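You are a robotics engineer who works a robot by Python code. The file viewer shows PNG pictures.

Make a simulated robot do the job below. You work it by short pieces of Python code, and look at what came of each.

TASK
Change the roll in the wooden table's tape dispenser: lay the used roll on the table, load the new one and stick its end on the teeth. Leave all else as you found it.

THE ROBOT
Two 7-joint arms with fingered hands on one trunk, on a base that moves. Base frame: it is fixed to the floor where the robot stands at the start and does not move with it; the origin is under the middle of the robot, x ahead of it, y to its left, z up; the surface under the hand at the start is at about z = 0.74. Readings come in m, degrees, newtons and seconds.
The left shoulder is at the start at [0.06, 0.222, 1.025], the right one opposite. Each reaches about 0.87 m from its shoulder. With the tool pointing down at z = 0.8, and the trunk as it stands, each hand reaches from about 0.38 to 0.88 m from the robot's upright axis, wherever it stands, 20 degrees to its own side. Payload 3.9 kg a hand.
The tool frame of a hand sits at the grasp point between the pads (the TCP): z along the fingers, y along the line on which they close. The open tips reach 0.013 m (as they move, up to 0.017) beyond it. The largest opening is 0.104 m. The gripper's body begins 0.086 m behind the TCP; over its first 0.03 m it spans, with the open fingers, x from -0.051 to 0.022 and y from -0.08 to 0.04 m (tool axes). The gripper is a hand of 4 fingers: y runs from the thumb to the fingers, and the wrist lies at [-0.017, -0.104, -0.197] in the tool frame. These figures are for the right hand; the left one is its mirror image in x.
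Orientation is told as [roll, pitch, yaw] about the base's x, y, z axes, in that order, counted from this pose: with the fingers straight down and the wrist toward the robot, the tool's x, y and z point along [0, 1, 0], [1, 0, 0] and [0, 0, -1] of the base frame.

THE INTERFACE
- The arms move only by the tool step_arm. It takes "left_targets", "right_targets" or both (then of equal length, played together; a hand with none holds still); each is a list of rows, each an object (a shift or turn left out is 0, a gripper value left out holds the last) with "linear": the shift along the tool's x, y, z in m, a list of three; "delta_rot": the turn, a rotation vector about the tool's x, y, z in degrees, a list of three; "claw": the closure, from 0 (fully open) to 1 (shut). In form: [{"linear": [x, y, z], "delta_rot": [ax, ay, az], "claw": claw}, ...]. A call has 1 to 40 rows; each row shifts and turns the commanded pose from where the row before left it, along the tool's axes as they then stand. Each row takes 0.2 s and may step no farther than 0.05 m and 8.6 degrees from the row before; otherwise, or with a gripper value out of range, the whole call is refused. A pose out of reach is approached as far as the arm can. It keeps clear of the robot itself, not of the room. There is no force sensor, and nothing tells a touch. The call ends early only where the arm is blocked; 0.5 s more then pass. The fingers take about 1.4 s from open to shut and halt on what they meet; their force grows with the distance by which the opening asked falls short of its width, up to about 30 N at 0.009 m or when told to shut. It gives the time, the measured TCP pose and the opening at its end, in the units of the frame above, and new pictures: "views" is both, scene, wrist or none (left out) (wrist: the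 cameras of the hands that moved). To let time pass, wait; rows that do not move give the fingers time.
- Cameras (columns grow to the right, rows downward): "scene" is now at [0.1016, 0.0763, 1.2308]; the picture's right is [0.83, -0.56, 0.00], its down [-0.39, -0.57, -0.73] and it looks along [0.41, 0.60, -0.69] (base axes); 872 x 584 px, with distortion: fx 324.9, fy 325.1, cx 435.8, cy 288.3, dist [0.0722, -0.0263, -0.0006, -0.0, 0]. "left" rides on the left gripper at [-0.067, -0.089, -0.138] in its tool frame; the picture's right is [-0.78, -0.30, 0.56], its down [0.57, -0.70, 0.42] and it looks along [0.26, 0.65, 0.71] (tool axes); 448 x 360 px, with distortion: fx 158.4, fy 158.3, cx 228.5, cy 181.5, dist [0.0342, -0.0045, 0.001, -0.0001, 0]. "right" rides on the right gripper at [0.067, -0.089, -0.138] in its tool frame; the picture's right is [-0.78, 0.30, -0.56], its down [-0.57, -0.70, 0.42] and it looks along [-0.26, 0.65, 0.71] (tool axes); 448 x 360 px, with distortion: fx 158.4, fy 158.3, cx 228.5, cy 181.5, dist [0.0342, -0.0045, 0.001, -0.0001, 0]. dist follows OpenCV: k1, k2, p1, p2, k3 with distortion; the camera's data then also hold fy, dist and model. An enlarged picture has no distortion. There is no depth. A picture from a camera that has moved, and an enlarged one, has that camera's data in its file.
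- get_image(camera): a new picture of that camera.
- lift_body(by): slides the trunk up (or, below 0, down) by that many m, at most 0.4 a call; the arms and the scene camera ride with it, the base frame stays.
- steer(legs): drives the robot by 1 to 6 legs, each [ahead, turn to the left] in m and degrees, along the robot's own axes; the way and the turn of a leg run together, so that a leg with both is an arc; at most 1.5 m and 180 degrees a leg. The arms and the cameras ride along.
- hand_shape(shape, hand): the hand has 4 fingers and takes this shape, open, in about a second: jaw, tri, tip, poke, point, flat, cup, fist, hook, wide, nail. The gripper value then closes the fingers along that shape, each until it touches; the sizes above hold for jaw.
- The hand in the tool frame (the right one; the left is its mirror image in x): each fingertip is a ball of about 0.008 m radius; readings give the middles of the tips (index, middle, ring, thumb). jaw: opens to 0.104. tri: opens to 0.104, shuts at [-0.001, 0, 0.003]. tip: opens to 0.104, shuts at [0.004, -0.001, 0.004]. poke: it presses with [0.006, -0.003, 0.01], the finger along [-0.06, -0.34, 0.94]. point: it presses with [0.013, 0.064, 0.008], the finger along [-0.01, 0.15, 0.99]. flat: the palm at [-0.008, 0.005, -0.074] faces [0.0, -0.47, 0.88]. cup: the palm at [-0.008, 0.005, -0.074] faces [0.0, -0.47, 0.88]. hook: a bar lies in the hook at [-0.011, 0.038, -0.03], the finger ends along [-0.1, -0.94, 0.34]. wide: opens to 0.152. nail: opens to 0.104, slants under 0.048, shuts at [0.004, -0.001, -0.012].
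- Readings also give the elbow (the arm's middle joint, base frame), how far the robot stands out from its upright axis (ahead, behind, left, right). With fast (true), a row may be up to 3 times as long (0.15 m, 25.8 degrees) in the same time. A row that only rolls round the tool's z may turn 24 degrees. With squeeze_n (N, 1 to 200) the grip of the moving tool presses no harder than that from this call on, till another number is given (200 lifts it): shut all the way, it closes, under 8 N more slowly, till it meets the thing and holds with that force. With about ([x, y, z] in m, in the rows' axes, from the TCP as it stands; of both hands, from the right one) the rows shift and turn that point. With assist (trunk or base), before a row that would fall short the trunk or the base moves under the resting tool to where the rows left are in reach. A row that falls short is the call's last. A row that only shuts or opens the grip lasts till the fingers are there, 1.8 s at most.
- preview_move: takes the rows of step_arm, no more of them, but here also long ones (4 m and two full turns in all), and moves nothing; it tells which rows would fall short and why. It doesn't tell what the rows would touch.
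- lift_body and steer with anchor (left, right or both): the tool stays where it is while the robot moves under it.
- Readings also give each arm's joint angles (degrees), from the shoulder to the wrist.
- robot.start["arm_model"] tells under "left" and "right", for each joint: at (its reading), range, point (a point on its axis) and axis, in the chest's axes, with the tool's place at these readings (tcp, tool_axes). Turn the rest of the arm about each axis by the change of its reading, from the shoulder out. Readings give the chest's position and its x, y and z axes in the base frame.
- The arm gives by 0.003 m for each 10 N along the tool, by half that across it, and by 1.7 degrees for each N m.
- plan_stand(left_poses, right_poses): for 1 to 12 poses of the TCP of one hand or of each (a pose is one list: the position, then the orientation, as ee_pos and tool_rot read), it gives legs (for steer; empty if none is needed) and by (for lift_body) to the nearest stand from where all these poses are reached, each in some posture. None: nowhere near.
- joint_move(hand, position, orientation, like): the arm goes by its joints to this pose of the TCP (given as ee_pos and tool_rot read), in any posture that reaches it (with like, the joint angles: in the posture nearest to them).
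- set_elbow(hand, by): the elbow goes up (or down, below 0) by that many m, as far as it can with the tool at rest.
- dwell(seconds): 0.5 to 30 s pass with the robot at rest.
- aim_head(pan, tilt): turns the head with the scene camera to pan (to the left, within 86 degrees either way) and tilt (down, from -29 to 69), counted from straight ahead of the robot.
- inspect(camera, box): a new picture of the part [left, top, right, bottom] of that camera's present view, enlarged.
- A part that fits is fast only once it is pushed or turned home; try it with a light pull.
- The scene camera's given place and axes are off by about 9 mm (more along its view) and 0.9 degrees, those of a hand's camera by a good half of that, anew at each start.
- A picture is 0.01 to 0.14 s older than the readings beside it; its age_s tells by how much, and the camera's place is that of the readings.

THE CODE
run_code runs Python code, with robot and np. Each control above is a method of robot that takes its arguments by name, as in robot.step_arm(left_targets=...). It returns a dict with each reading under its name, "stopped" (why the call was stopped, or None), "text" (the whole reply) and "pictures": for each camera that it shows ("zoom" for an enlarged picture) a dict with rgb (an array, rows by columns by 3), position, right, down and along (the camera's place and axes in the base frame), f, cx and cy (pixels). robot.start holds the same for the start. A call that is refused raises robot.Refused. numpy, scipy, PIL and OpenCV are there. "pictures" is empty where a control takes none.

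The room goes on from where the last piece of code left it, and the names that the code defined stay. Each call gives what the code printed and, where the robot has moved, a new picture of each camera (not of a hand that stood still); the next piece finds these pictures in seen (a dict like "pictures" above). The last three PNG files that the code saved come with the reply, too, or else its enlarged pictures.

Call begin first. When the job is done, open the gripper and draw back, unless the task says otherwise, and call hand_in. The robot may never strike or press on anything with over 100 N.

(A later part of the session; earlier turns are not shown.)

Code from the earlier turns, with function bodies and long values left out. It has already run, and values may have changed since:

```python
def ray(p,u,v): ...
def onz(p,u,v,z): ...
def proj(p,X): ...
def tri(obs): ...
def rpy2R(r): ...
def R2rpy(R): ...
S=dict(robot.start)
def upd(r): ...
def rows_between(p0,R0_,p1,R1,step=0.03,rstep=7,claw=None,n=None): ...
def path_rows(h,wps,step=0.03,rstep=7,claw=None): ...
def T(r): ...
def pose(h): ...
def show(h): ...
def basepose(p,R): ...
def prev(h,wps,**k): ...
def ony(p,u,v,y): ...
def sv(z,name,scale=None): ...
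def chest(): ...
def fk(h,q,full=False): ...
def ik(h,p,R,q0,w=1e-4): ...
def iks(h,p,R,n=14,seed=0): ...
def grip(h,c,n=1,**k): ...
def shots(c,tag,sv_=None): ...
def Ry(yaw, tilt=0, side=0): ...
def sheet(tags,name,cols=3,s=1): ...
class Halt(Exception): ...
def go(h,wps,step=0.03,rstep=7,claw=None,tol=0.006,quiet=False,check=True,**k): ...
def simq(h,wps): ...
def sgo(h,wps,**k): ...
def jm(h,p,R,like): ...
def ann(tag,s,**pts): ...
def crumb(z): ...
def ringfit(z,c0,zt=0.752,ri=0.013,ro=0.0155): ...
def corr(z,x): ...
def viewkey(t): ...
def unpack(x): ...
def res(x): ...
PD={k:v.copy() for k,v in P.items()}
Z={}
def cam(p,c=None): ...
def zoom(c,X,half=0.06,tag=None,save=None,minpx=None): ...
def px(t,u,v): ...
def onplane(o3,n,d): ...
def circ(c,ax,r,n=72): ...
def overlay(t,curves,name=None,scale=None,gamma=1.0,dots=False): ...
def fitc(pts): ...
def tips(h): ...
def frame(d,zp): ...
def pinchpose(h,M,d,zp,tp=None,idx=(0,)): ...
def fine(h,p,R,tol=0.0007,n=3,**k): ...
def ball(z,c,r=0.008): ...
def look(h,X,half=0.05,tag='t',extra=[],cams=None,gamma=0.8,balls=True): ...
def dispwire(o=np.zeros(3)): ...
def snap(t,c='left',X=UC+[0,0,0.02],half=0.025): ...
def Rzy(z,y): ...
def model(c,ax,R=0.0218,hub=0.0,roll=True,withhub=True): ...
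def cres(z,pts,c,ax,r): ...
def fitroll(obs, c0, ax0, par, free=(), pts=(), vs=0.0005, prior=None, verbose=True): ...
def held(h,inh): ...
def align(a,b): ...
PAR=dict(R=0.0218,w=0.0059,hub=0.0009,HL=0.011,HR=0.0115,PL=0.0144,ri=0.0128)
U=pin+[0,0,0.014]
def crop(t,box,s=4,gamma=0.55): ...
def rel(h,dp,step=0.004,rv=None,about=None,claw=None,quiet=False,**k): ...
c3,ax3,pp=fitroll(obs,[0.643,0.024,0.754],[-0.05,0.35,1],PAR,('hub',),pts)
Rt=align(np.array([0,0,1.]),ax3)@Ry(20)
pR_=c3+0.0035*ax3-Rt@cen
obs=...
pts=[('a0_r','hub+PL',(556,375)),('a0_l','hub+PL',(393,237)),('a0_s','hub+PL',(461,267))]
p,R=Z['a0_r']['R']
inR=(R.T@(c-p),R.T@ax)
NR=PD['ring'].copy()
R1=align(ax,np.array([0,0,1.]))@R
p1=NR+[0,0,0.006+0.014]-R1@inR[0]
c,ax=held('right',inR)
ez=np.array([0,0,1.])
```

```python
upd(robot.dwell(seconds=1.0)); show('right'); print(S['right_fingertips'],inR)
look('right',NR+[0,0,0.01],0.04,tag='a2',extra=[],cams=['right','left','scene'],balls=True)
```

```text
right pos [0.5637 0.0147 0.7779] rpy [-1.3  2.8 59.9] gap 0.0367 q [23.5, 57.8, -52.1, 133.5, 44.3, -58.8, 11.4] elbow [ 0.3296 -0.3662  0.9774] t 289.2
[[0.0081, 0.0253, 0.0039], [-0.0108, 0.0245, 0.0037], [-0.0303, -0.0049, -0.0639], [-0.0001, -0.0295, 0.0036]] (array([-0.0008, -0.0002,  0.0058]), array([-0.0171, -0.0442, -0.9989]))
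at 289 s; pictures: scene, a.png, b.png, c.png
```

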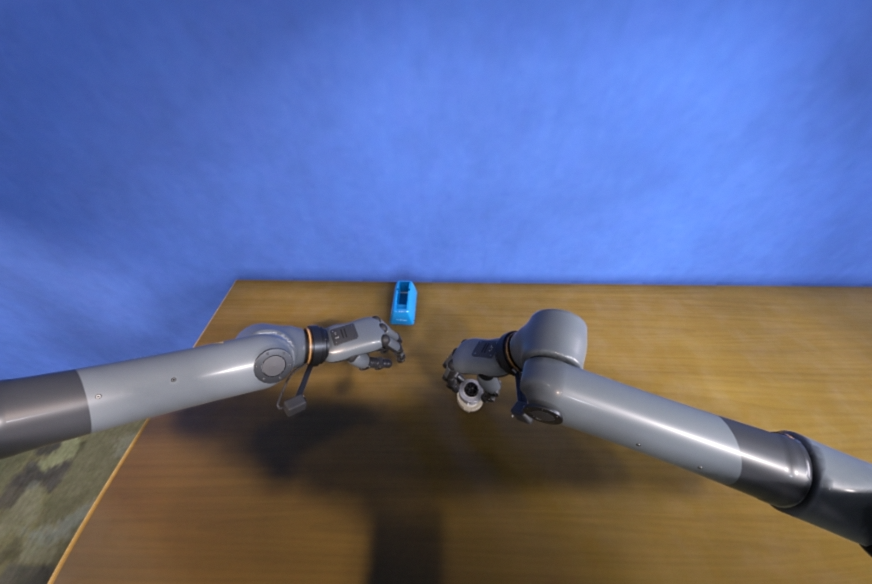

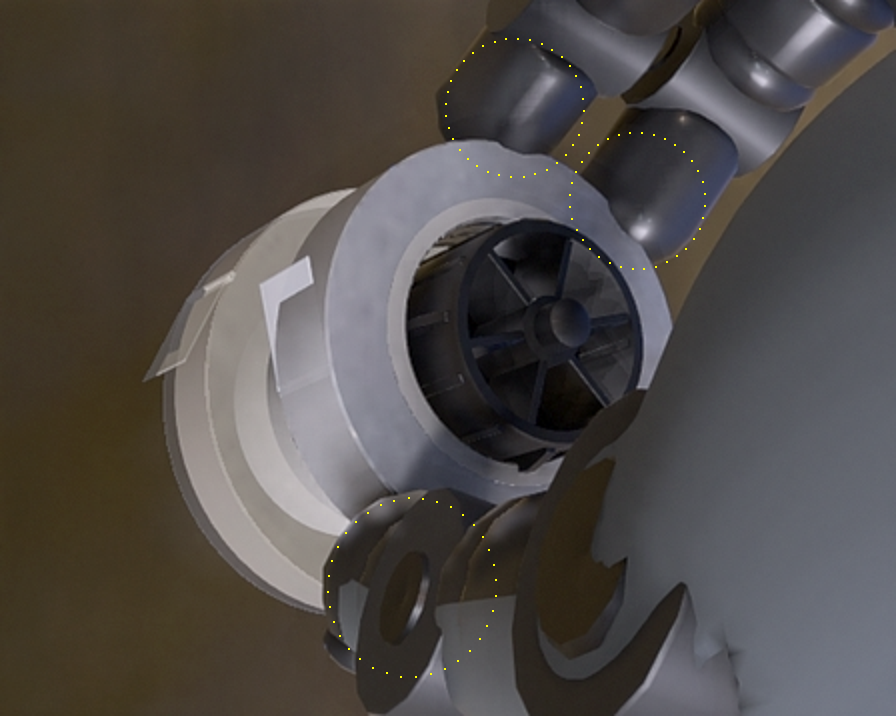

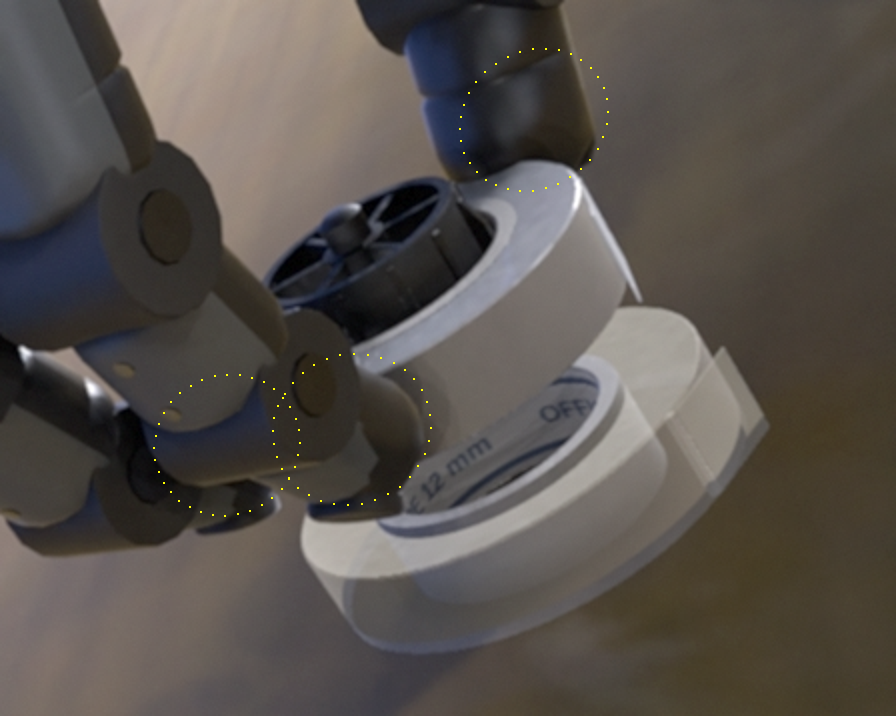

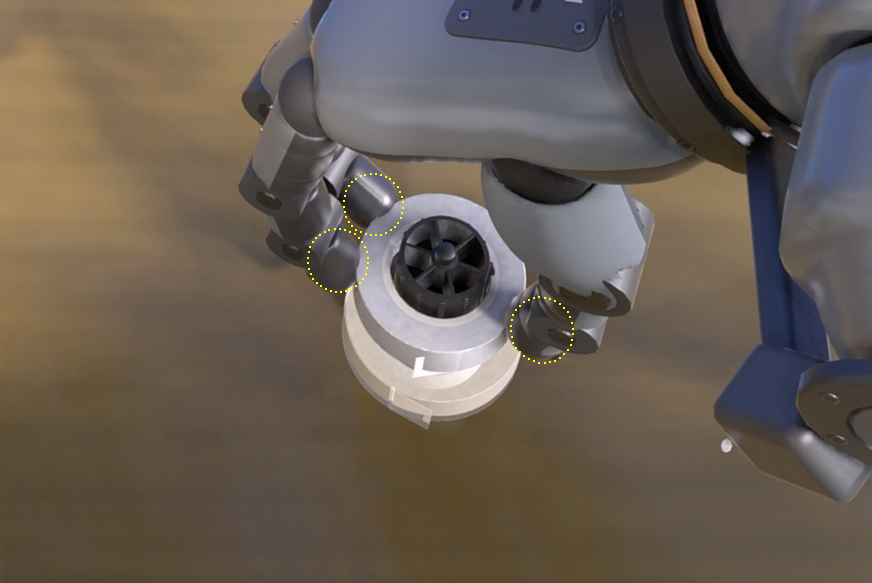

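```python
obs=[('a2_r','w','R',[(324,320),(335,235),(380,175),(440,143),(490,141),(560,165),(655,270),(671,325),(335,405),(365,465),(390,490)]),
('a2_r','-w','R',[(278,395),(310,475),(345,518)]),
('a2_r','hub+HL','HR',[(540,219),(490,238),(460,300),(475,385),(520,428),(570,435),(641,340),(625,275),(585,232)]),
('a2_l','w','R',[(375,368),(450,320),(530,255),(572,205),(579,180),(545,161),(480,173)]),
('a2_l','-w','R',[(440,455),(520,405),(580,355),(622,300)]),
('a2_l','hub+HL','HR',[(440,180),(448,205),(390,262),(310,303),(290,252),(380,195)]),
('a2_s','w','R',[(358,270),(380,220),(435,194),(485,210),(523,285),(505,335),(445,354),(385,333)])]
pts=[('a2_r','hub+PL',(568,322)),('a2_l','hub+PL',(341,217)),('a2_s','hub+PL',(446,252))]
c,ax,pp=fitroll(obs,[0.564,0.013,0.769],[0,0,1],PAR,('hub',),pts)
PN=dict(PAR); PN['R']=0.0243; PN['ro']=0.0153
obs=[('a2_r','w','R',[(205,385),(215,305),(250,243),(300,202),(350,187),(225,490),(270,550),(320,585)]),
('a2_r','-w','R',[(163,420),(180,500),(240,575),(315,612)]),
('a2_l','w','R',[(301,540),(320,572),(370,578),(480,548),(600,478),(670,410),(702,345),(680,313),(630,307)]),
('a2_l','-w','R',[(355,625),(400,651),(470,648),(570,607),(680,528)]),
('a2_s','w','R',[(346,300),(350,345),(380,382),(430,402),(480,393),(515,360)]),
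('a2_s','-w','R',[(346,355),(375,400),(450,421),(495,405)])]
cn,axn,pp2=fitroll(obs,NR-[0,0,0.006],[0,0,1],PN,('R',),(),prior=0.3)
print('hub lower end',c+(pp['hub']-0.011)*ax,'new top',cn+0.006*axn)
overlay('a2_l',model(c,ax,0.0218,pp['hub'])+model(cn,axn,0.0243,withhub=False),'a.png');
```

```text
c [0.5643 0.0137 0.7705] ax [-0.0069 -0.0114  0.9999] {'hub': np.float64(1.52)} rms 2.12 sd [0.55 0.46 0.58 0.31 0.24 0.12] {'a2_l': array([ 1.4,  1. , -1. ]), 'a2_r': array([-1.7, -1.1,  0.7]), 'a2_s': array([0. , 0. , 0.1])}
c [0.5648 0.0128 0.7451] ax [ 0.004  -0.0039  1.    ] {'R': np.float64(24.31)} rms 1.05 sd [0.47 0.39 0.58 0.23 0.19 0.09] {'a2_l': array([ 0.8, -0.2,  0.4]), 'a2_r': array([-0.9, -0.2, -0.4]), 'a2_s': array([ 0. ,  0.4, -0. ])}
hub lower end [0.5644 0.0138 0.7611] new top [0.5649 0.0128 0.7511]
at 289 s; pictures: a.png
```

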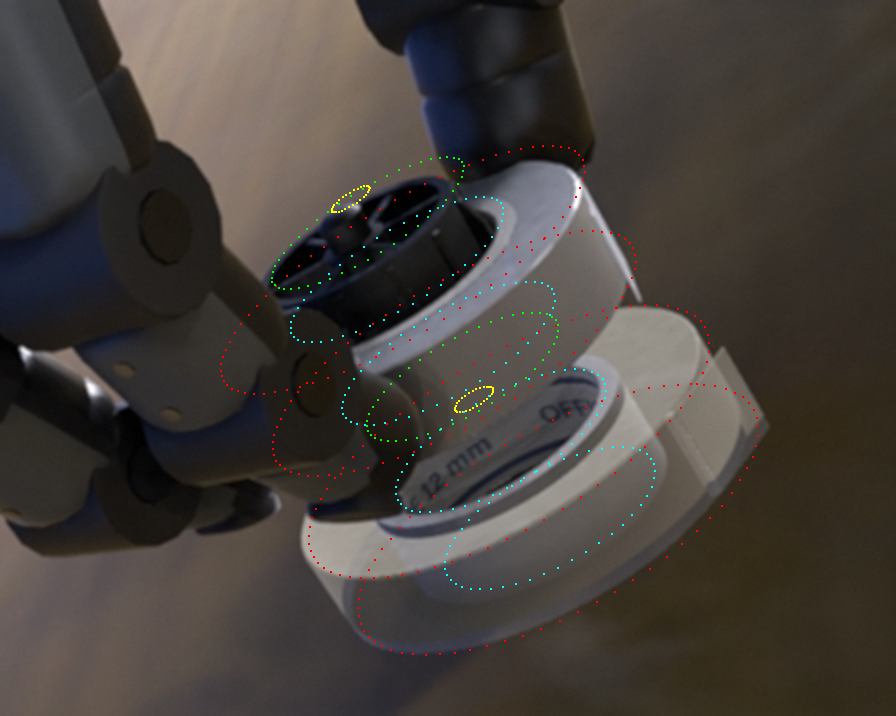

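```python
rel('right',[0.0003,-0.0008,-0.007],step=0.002); tg=[]; snap('b0','left',NR+[0,0,0.006],0.03)
rel('right',[0,0,-0.0045],step=0.0015); snap('b1','left',NR+[0,0,0.006],0.03); print(S['right_fingertips'])
sv(Z['b0'],'a.png'); sv(Z['b1'],'b.png'); zoom('scene',NR,0.03,None,'c.png');
```

```text
right pos [0.5653 0.0136 0.7717] rpy [-1.3  2.8 59.9] gap 0.0367 q [23.0, 57.5, -52.5, 132.7, 43.7, -58.1, 11.0] elbow [ 0.3283 -0.3643  0.9735] t 290.2
right pos [0.5638 0.0144 0.7686] rpy [-1.6  2.4 60. ] gap 0.037 q [22.8, 57.1, -52.9, 132.3, 42.9, -57.7, 10.9] elbow [ 0.3237 -0.3595  0.9744] t 291.1
[[0.0081, 0.0253, 0.0039], [-0.0108, 0.0252, 0.0036], [-0.0303, -0.0049, -0.0639], [-0.0001, -0.0295, 0.0036]]
at 291 s; pictures: scene, right, a.png, b.png, c.png
```

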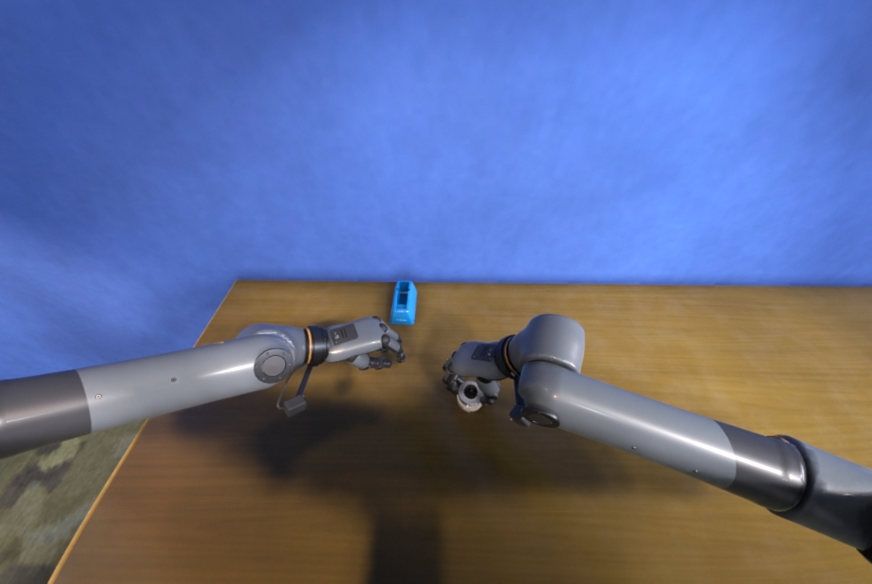

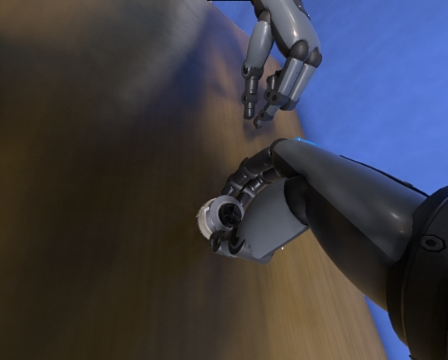

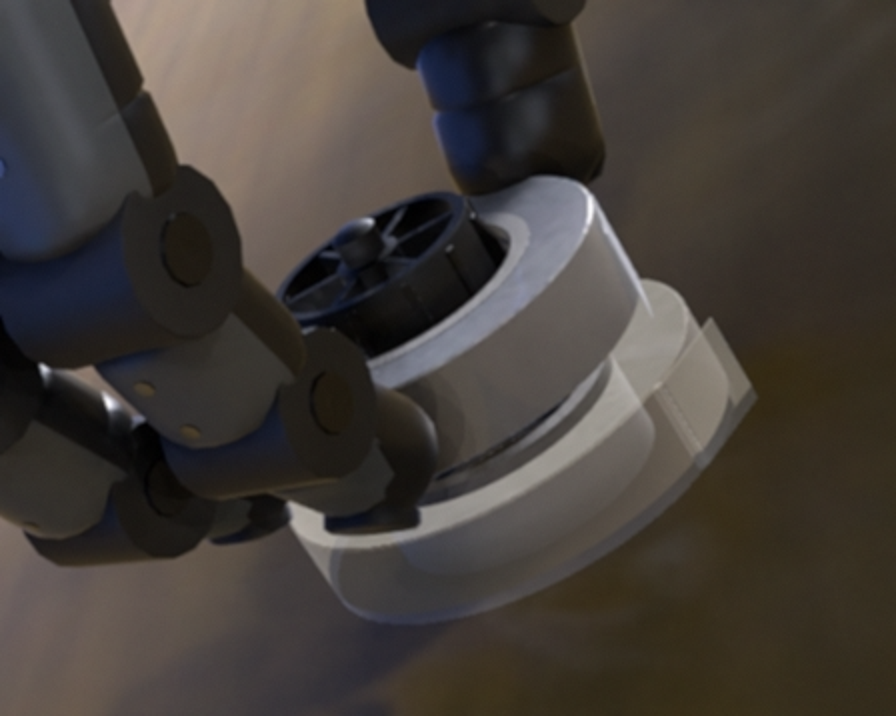

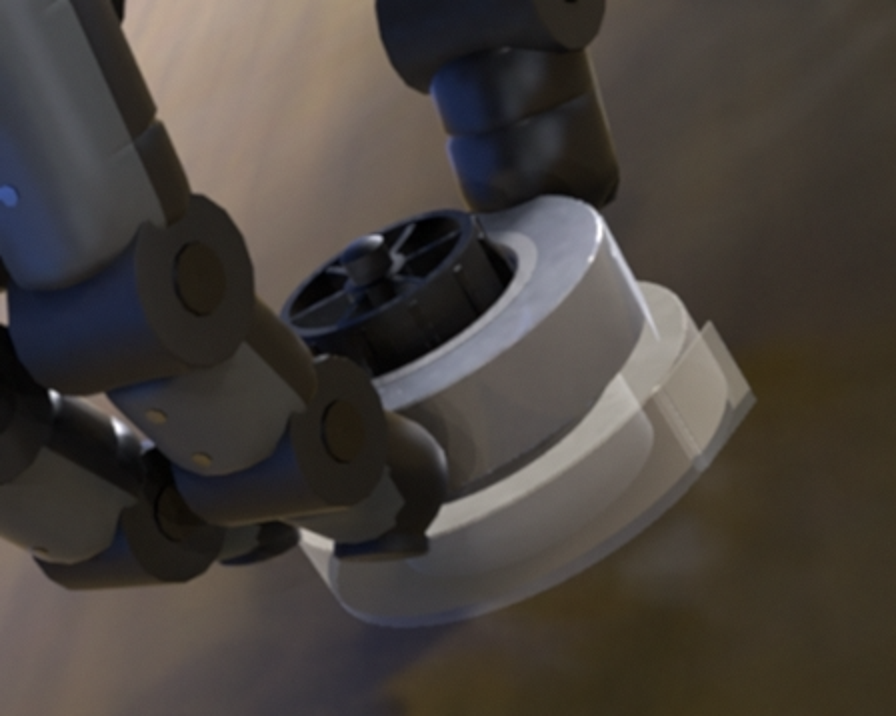

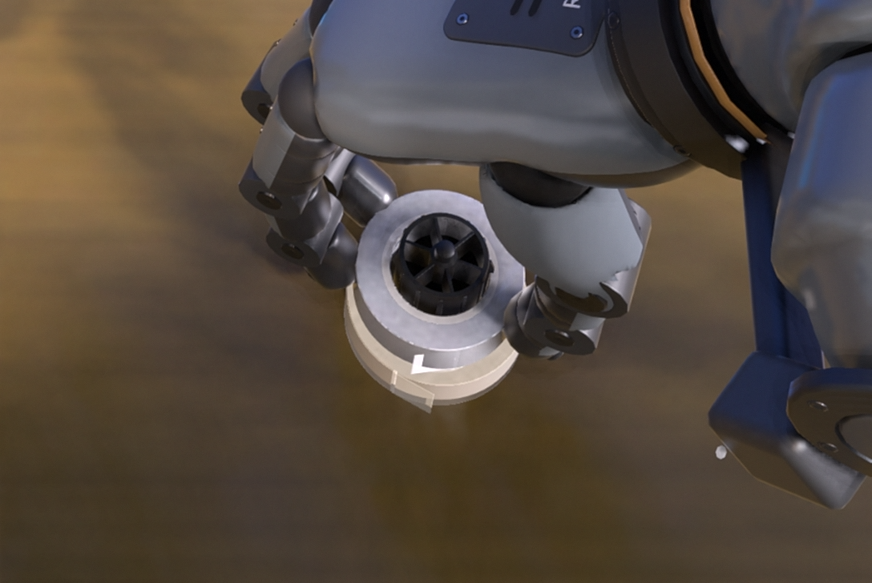

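```python
p,R=Z['a2_r']['R']; inR=(R.T@(c-p),R.T@ax); c_,ax_=held('right',inR); print(c_)
look('right',NR+[0,0,0.006],0.032,tag='a3',extra=[],cams=['right','left','scene'],balls=False,gamma=0.7)
```

```text
[0.5644 0.0134 0.7612]
at 291 s; pictures: a.png, b.png, c.png
```

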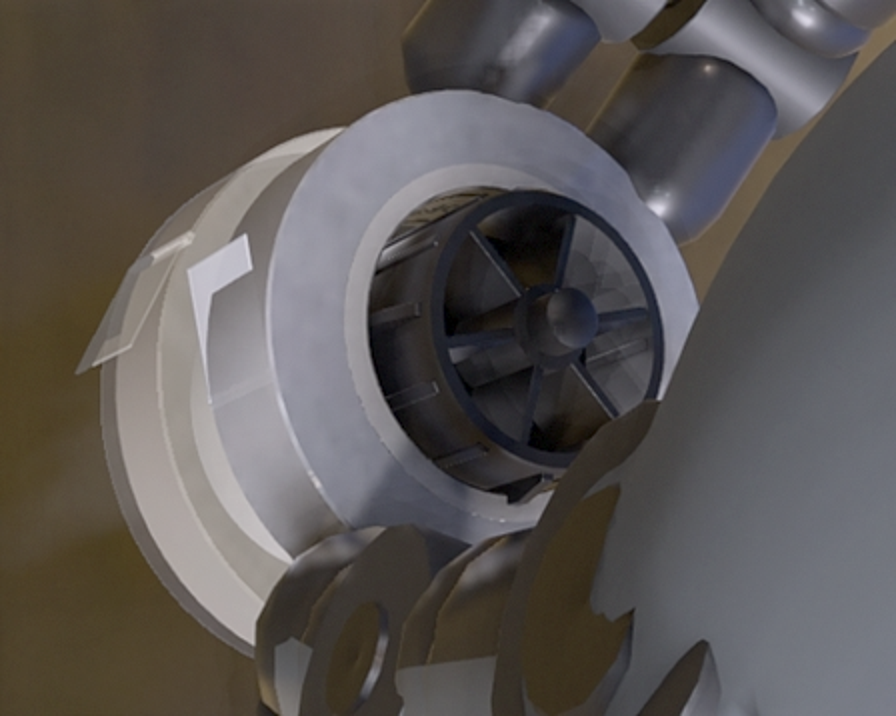

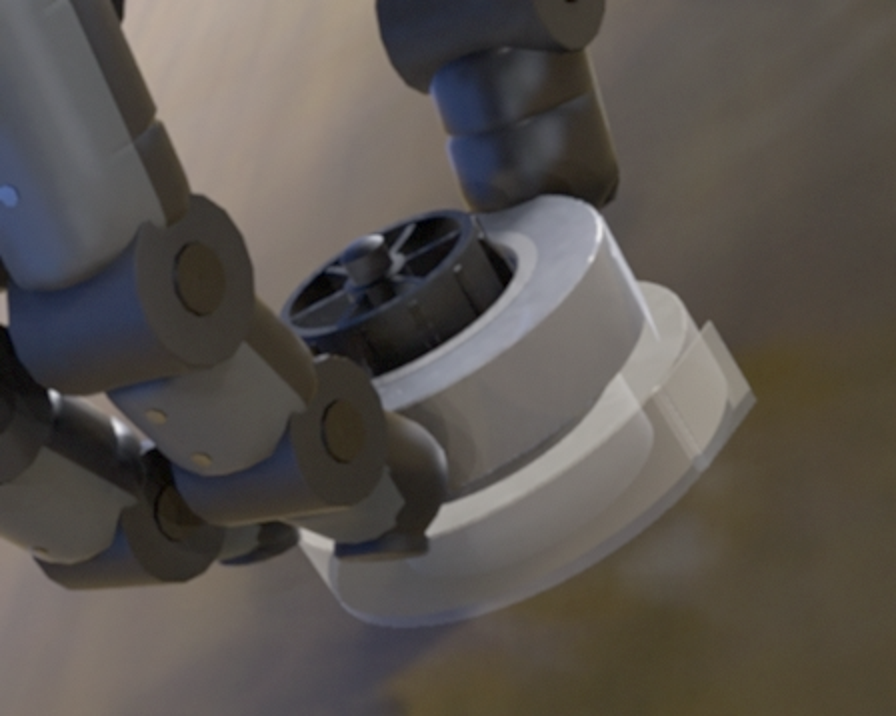

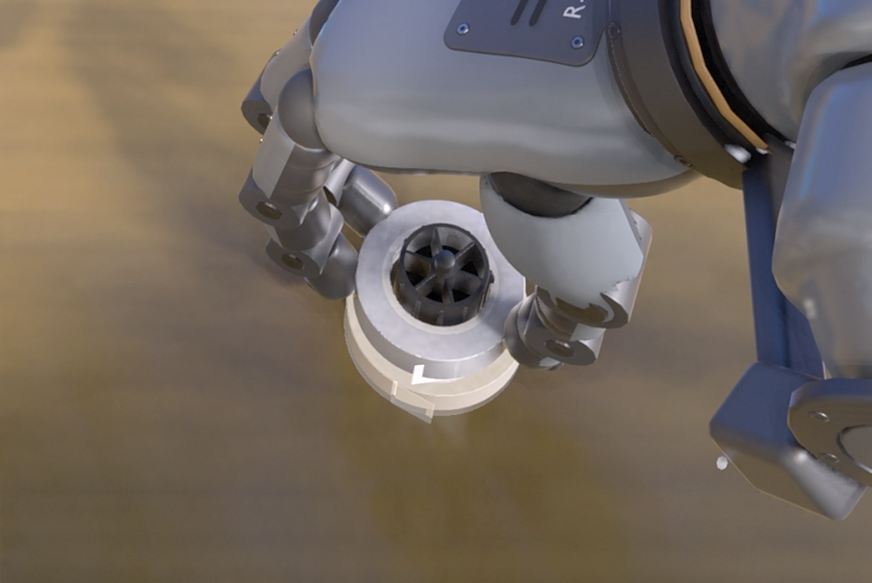

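```python
obs=[('a3_r','w','R',[(267,320),(280,220),(330,140),(400,99),(460,90),(540,110),(610,160),(690,275),(280,400),(310,472),(345,522)]),
('a3_r','-w','R',[(213,410),(245,495),(290,555)]),
('a3_r','hub+HL','HR',[(530,191),(470,212),(432,300),(450,395),(500,450),(555,468),(664,350),(645,270),(590,210)]),
('a3_l','w','R',[(395,408),(470,363),(550,295),(592,245),(600,215),(560,195),(490,212)]),
('a3_l','-w','R',[(455,497),(530,457),(600,395),(645,335)]),
('a3_l','hub+HL','HR',[(462,212),(472,235),(410,298),(320,336),(300,285),(390,228)]),
('a3_s','w','R',[(356,280),(378,228),(435,200),(485,215),(523,292),(503,342),(445,361),(383,340)])]
pts=[('a3_r','hub+PL',(572,318)),('a3_l','hub+PL',(364,247)),('a3_s','hub+PL',(444,260))]
c,ax,pp=fitroll(obs,[0.564,0.013,0.761],[0,0,1],PAR,('hub','R'),pts)
obs=[('a3_r','w','R',[(157,370),(168,290),(210,210),(270,152),(335,127),(175,470),(215,545),(260,598)]),
('a3_r','-w','R',[(101,420),(125,510),(190,610),(250,655)]),
('a3_l','w','R',[(450,530),(550,477),(640,403),(685,340),(680,297),(650,282)]),
('a3_l','-w','R',[(345,605),(390,625),(460,620),(570,575),(680,495)]),
('a3_s','w','R',[(348,300),(352,340),(380,376),(440,396),(480,388),(512,362)]),
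('a3_s','-w','R',[(346,345),(375,392),(450,414),(495,398)])]
cn,axn,pp2=fitroll(obs,NR-[0,0,0.006],[0,0,1],PN,('R',),(),prior=0.3)
print('hub lower end',c+(pp['hub']-0.011)*ax,'new top',cn+0.006*axn)
```

```text
c [0.5655 0.0141 0.761 ] ax [-0.0246 -0.0167  0.9996] {'hub': np.float64(1.63), 'R': np.float64(22.32)} rms 1.97 sd [0.44 0.39 0.48 0.28 0.22 0.11 0.08] {'a3_l': array([0.7, 0.5, 0.2]), 'a3_r': array([-0.9, -0.5, -0.2]), 'a3_s': array([ 0.1, -0. ,  0. ])}
c [0.5646 0.0134 0.7455] ax [-0.0011  0.0012  1.    ] {'R': np.float64(24.14)} rms 0.87 sd [0.45 0.38 0.56 0.24 0.2  0.1 ] {'a3_l': array([ 0.7, -0.1,  0.3]), 'a3_r': array([-0.8, -0.1, -0.3]), 'a3_s': array([ 0.1,  0.3, -0. ])}
hub lower end [0.5657 0.0143 0.7517] new top [0.5646 0.0134 0.7515]
at 291 s; pictures: none, as the robot has not moved
```

```python
PAR['R']=0.0222
rel('right',[0,0,0.0035],step=0.002); rel('right',[-0.0012,-0.001,0],step=0.002); rel('right',[0,0,-0.0055],step=0.0012)
print(S['right_fingertips'])
look('right',NR+[0,0,0.006],0.032,tag='a4',extra=[],cams=['right','left','scene'],balls=False,gamma=0.7)
```

```text
right pos [0.5636 0.0144 0.7699] rpy [-1.4  2.7 60. ] gap 0.037 q [22.9, 57.3, -52.8, 132.6, 43.2, -58.0, 11.0] elbow [ 0.3237 -0.3595  0.9744] t 291.6
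right pos [0.5626 0.0127 0.7697] rpy [-1.5  2.6 60. ] gap 0.037 q [22.7, 57.6, -52.6, 132.9, 43.4, -58.0, 11.0] elbow [ 0.3302 -0.3659  0.9732] t 292.3
right pos [0.5629 0.0134 0.7649] rpy [-1.6  2.6 60. ] gap 0.0371 q [22.4, 57.2, -53.0, 132.3, 42.8, -57.5, 10.8] elbow [ 0.3264 -0.3649  0.9693] t 293.8
[[0.0081, 0.0253, 0.0039], [-0.0108, 0.0252, 0.0036], [-0.0303, -0.0049, -0.0639], [-0.0001, -0.0295, 0.0036]]
at 294 s; pictures: scene, right, a.png, b.png, c.png
```

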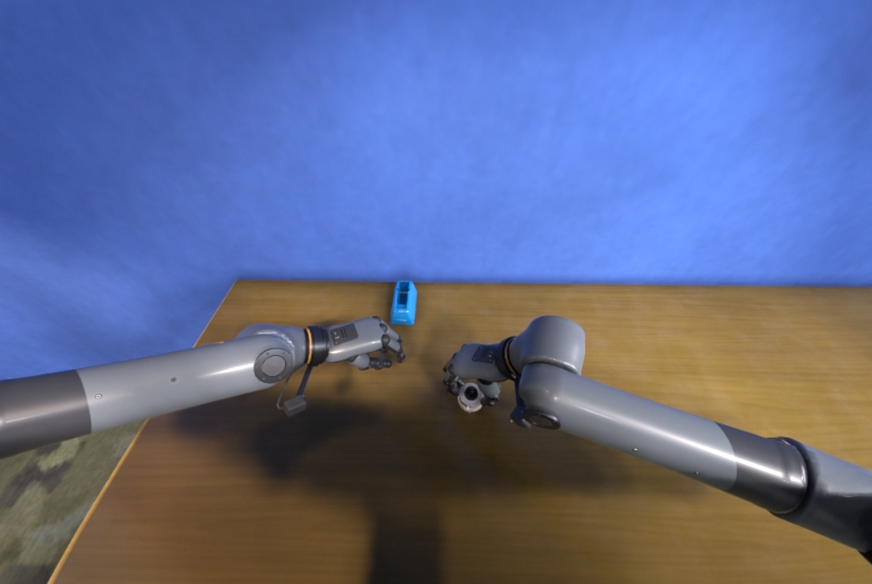

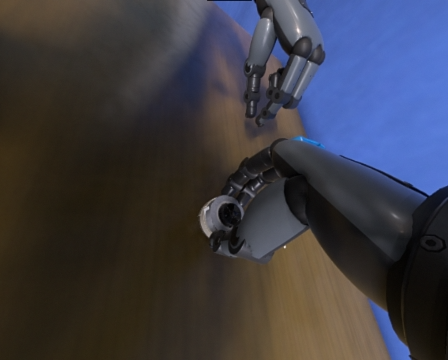

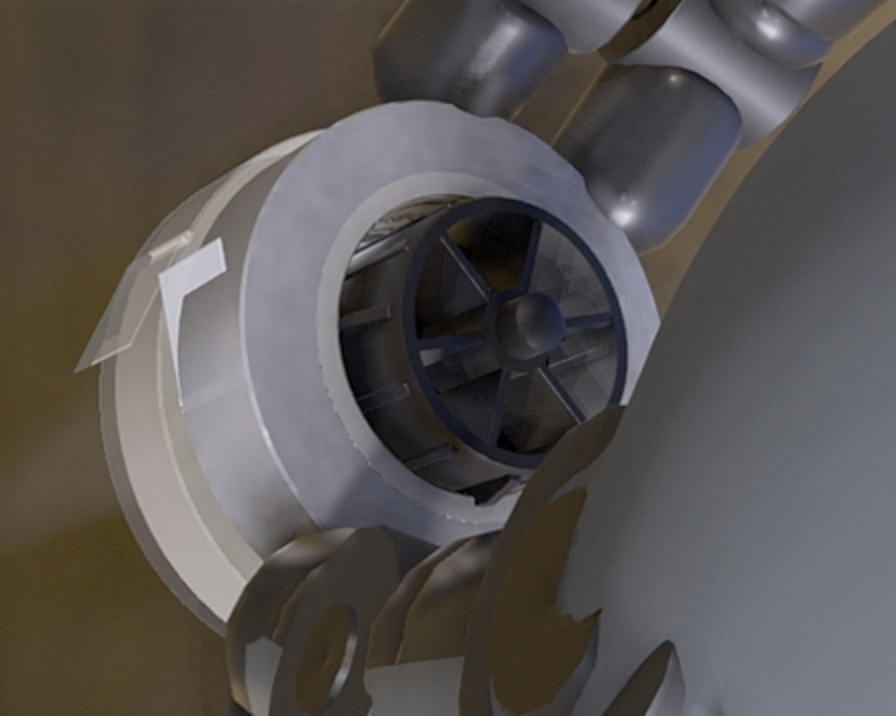

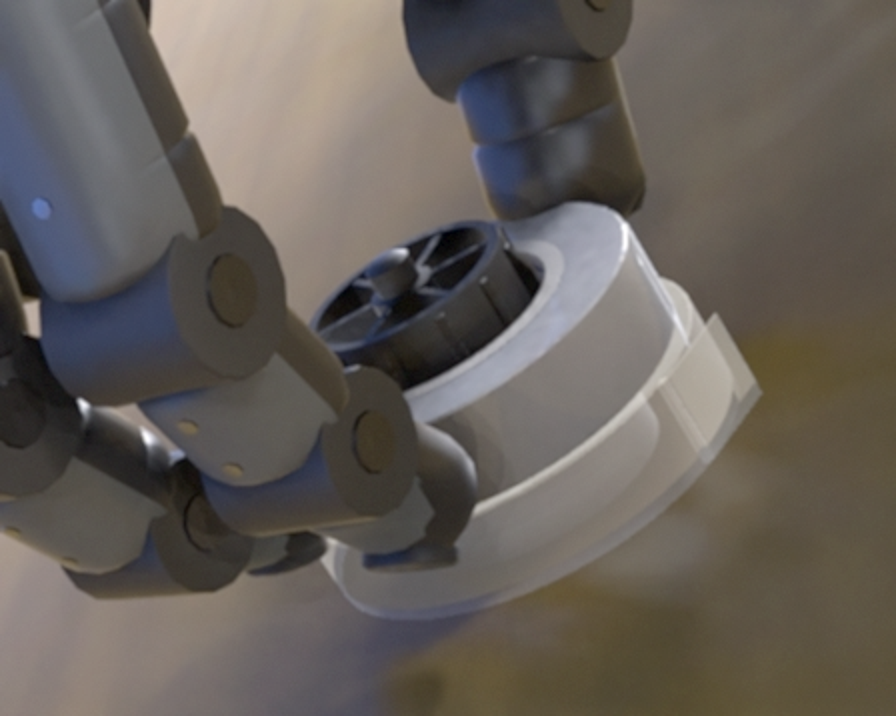

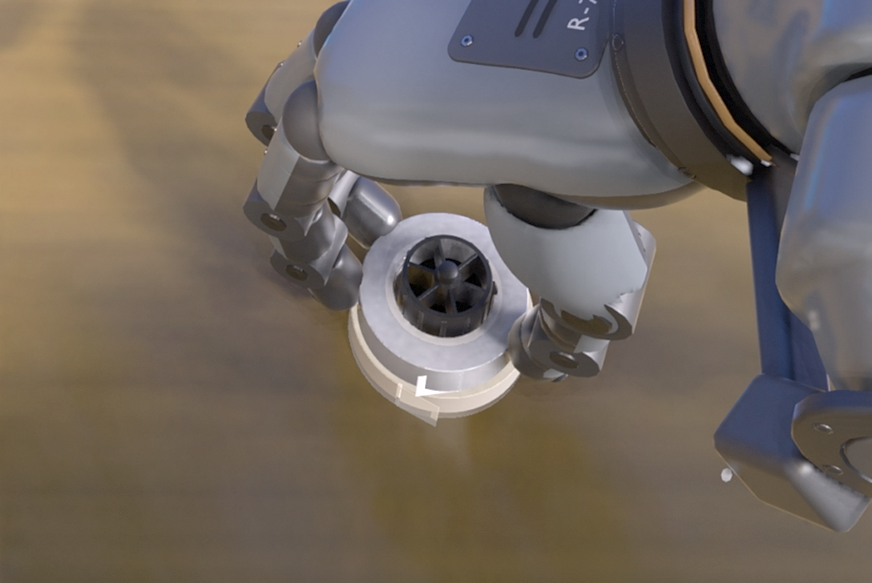

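```python
grip('right',0.5); rel('right',[0,0,0.05],step=0.01)
upd(robot.hand_shape(shape='poke',hand='right')); print(S['right_finger_gap'],S['right_fingertips'])
look('right',NR+[0,0,0.03],0.06,tag='a5',extra=[],cams=['right','left','scene'],balls=True,gamma=0.7)
```

```text
right pos [0.5608 0.0118 0.8148] rpy [-1.5  2.6 60. ] gap 0.0524 q [25.6, 60.1, -48.5, 137.6, 48.9, -62.2, 13.0] elbow [ 0.3362 -0.3681  0.9884] t 296.7
0.0 [[0.007, -0.0002, 0.0031], [-0.0116, -0.0027, -0.0404], [-0.0295, -0.0068, -0.0506], [0.0168, 0.001, -0.034]]
at 298 s; pictures: scene, right, a.png, b.png, c.png
```

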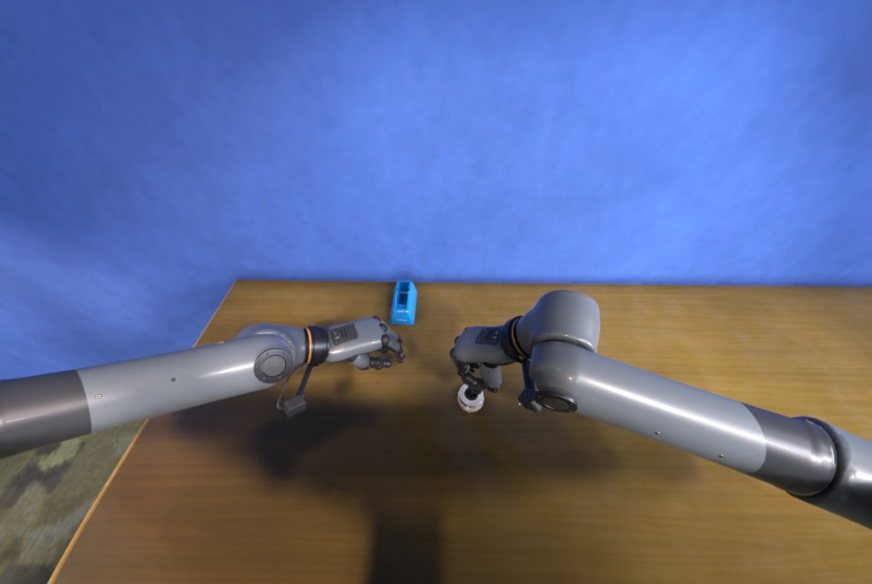

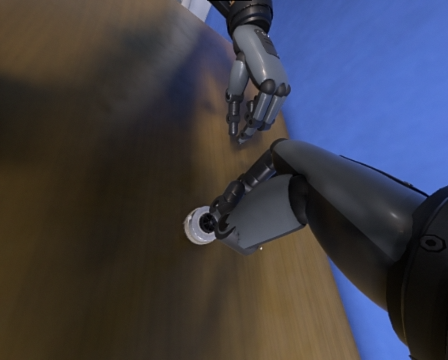

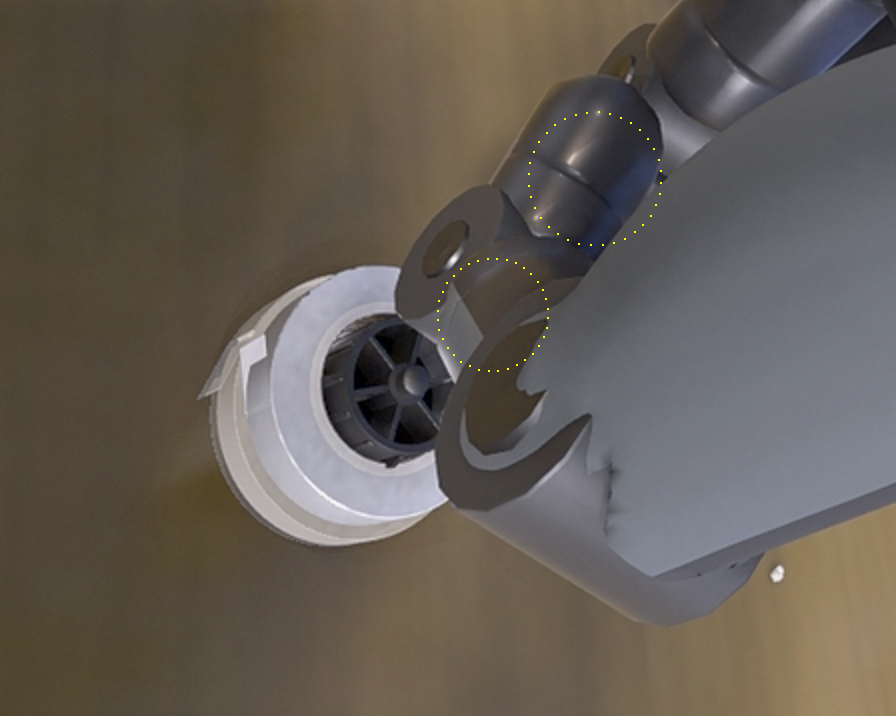

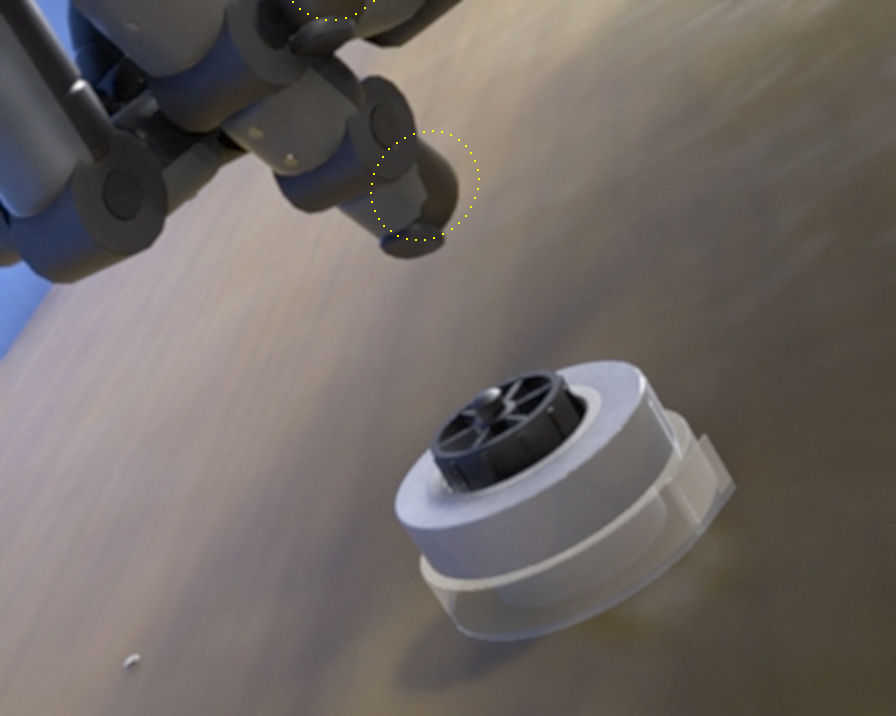

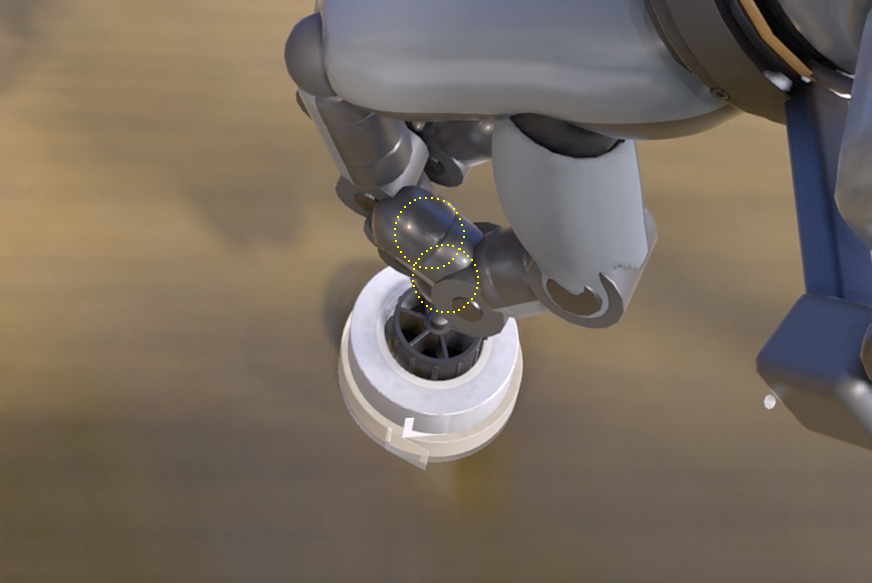

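```python
pt,e=tri([px('a5_r',413,381),px('a5_l',486,400),px('a5_s',438,320)]); print(pt,e)
R1=Ry(70,20); tp=np.array(S['right_fingertips'][0])+[0,0.002,0]
sgo('right',[(pt+[0,0,0.03]-R1@tp,R1)],step=0.01); fine('right',pt+[0,0,0.012]-R1@tp,R1)
look('right',pt,0.035,tag='a6',extra=[(np.array([pt,pt+[0,0,0.012]]),(255,0,0))],cams=['right','left','scene'],balls=True,gamma=0.7)
```

```text
[0.5636 0.0125 0.7729] [0.0010093269599100855, 0.0012617660405514221, 0.00025313054631452607]
right pos [0.5716 0.0086 0.8056] rpy [  0.  -19.9  70.1] gap 0.0 q [15.4, 69.5, -42.3, 133.7, 75.1, -30.1, -20.7] elbow [ 0.2897 -0.3978  1.0168] t 299.6
right pos [0.5696 0.0063 0.787 ] rpy [  0.1 -19.9  69.9] gap 0.0 q [14.5, 68.5, -43.7, 132.2, 74.6, -29.1, -22.6] elbow [ 0.2863 -0.398   1.0077] t 301.1
at 301 s; pictures: scene, right, a.png, b.png, c.png
```

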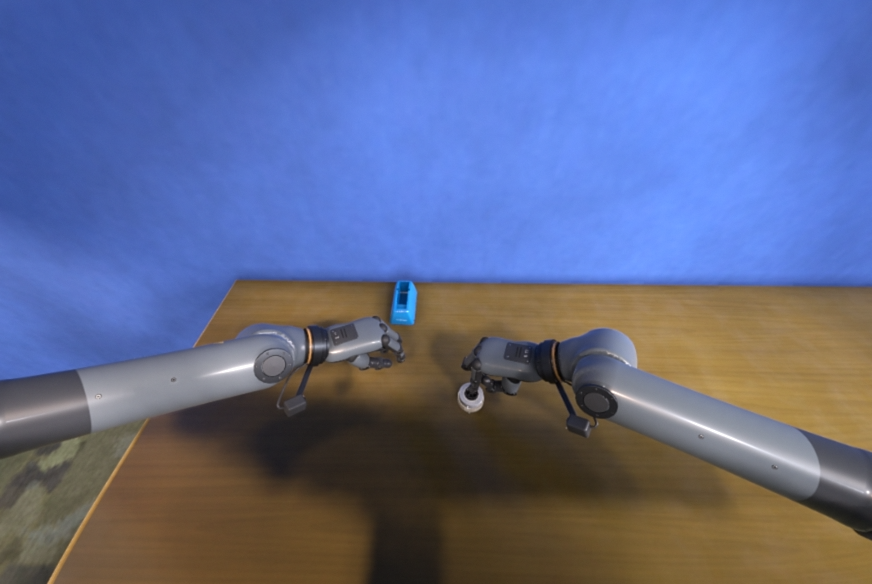

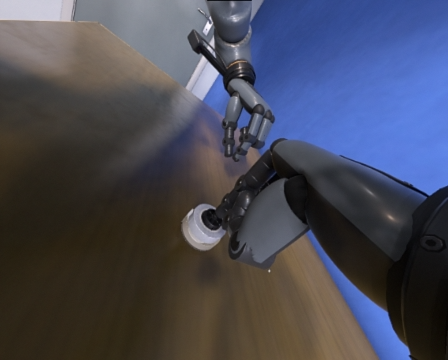

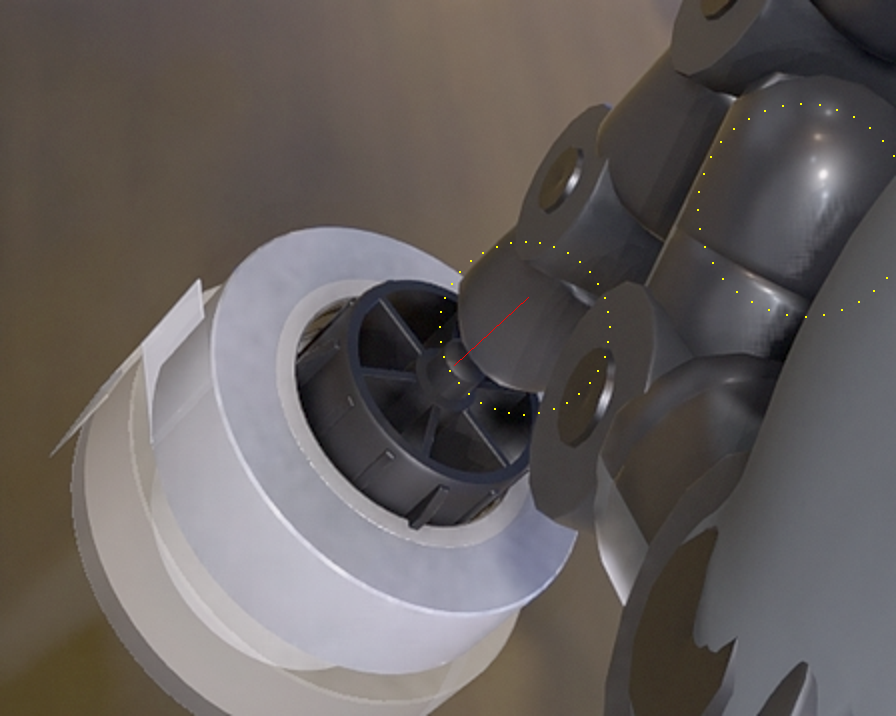

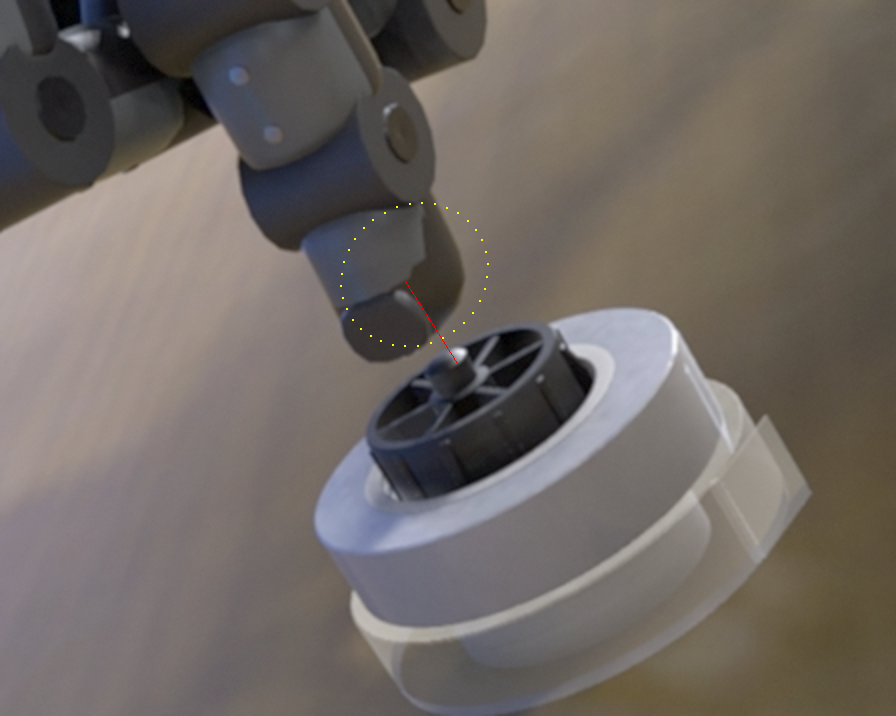

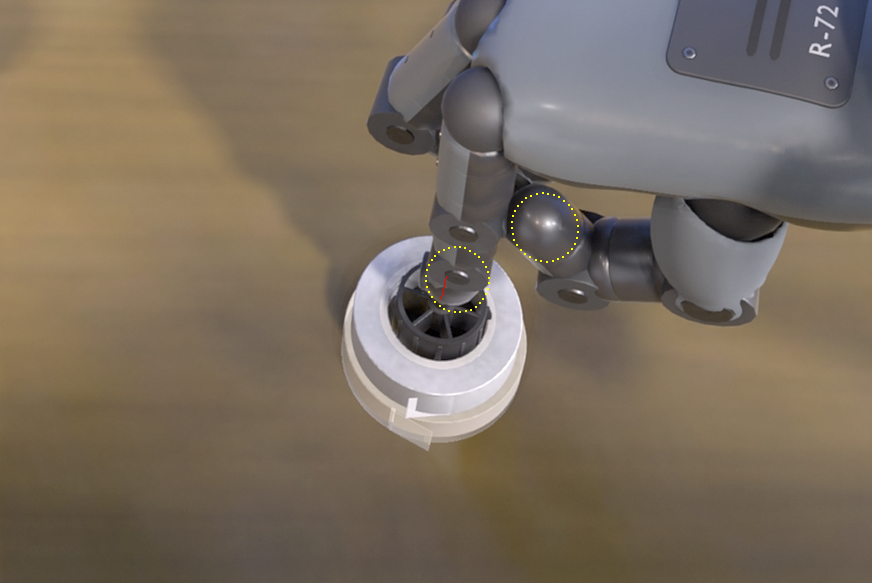

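```python
rel('right',[-0.0007,0.0018,-0.0035],step=0.002); cmd=pose('right')[0][2]; tg=[]
for i in range(8):
    rel('right',[0,0,-0.0015],step=0.00075,quiet=True); cmd-=0.0015; p,R=pose('right')
    print(p,np.round(R2rpy(R),1),'force~',round((p[2]-cmd)/0.0003),S['right_fingertips'][0]); snap(f'e{i}','left',pt-[0,0,0.01],0.028)
    if p[2]<0.7785: break
sheet(tg,'a.png',4); zoom('right',pt,0.03,None,'b.png');
```

```text
right pos [0.5689 0.0093 0.7845] rpy [ -0.1 -19.8  70. ] gap 0.0 q [14.3, 68.0, -44.2, 131.9, 73.7, -29.0, -22.6] elbow [ 0.286  -0.3997  1.0069] t 301.8
[0.569  0.0088 0.7835] [ -0.1 -19.9  70. ] force~ 2 [0.0073, 0.0001, 0.0033]
[0.5687 0.0091 0.7826] [  0.1 -19.9  70. ] force~ 4 [0.0068, 0.0015, 0.0045]
[0.5677 0.0093 0.7814] [ -0.1 -20.1  69.9] force~ 5 [0.0069, 0.0022, 0.0035]
[0.5689 0.0091 0.7831] [  0.  -19.9  70.1] force~ 15 [0.0074, 0.0003, 0.0033]
[0.5689 0.0092 0.7829] [  0.  -20.1  70.1] force~ 20 [0.0074, 0.0003, 0.0033]
[0.5692 0.0091 0.7826] [ -0.1 -20.2  70.1] force~ 24 [0.0074, 0.0003, 0.0033]
[0.569  0.0101 0.7812] [  0.  -20.3  70.1] force~ 24 [0.0074, 0.0003, 0.0033]
[0.5687 0.0099 0.7808] [  0.  -20.3  70.1] force~ 28 [0.0064, -0.001, 0.003]
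at 307 s; pictures: scene, right, a.png, b.png
```

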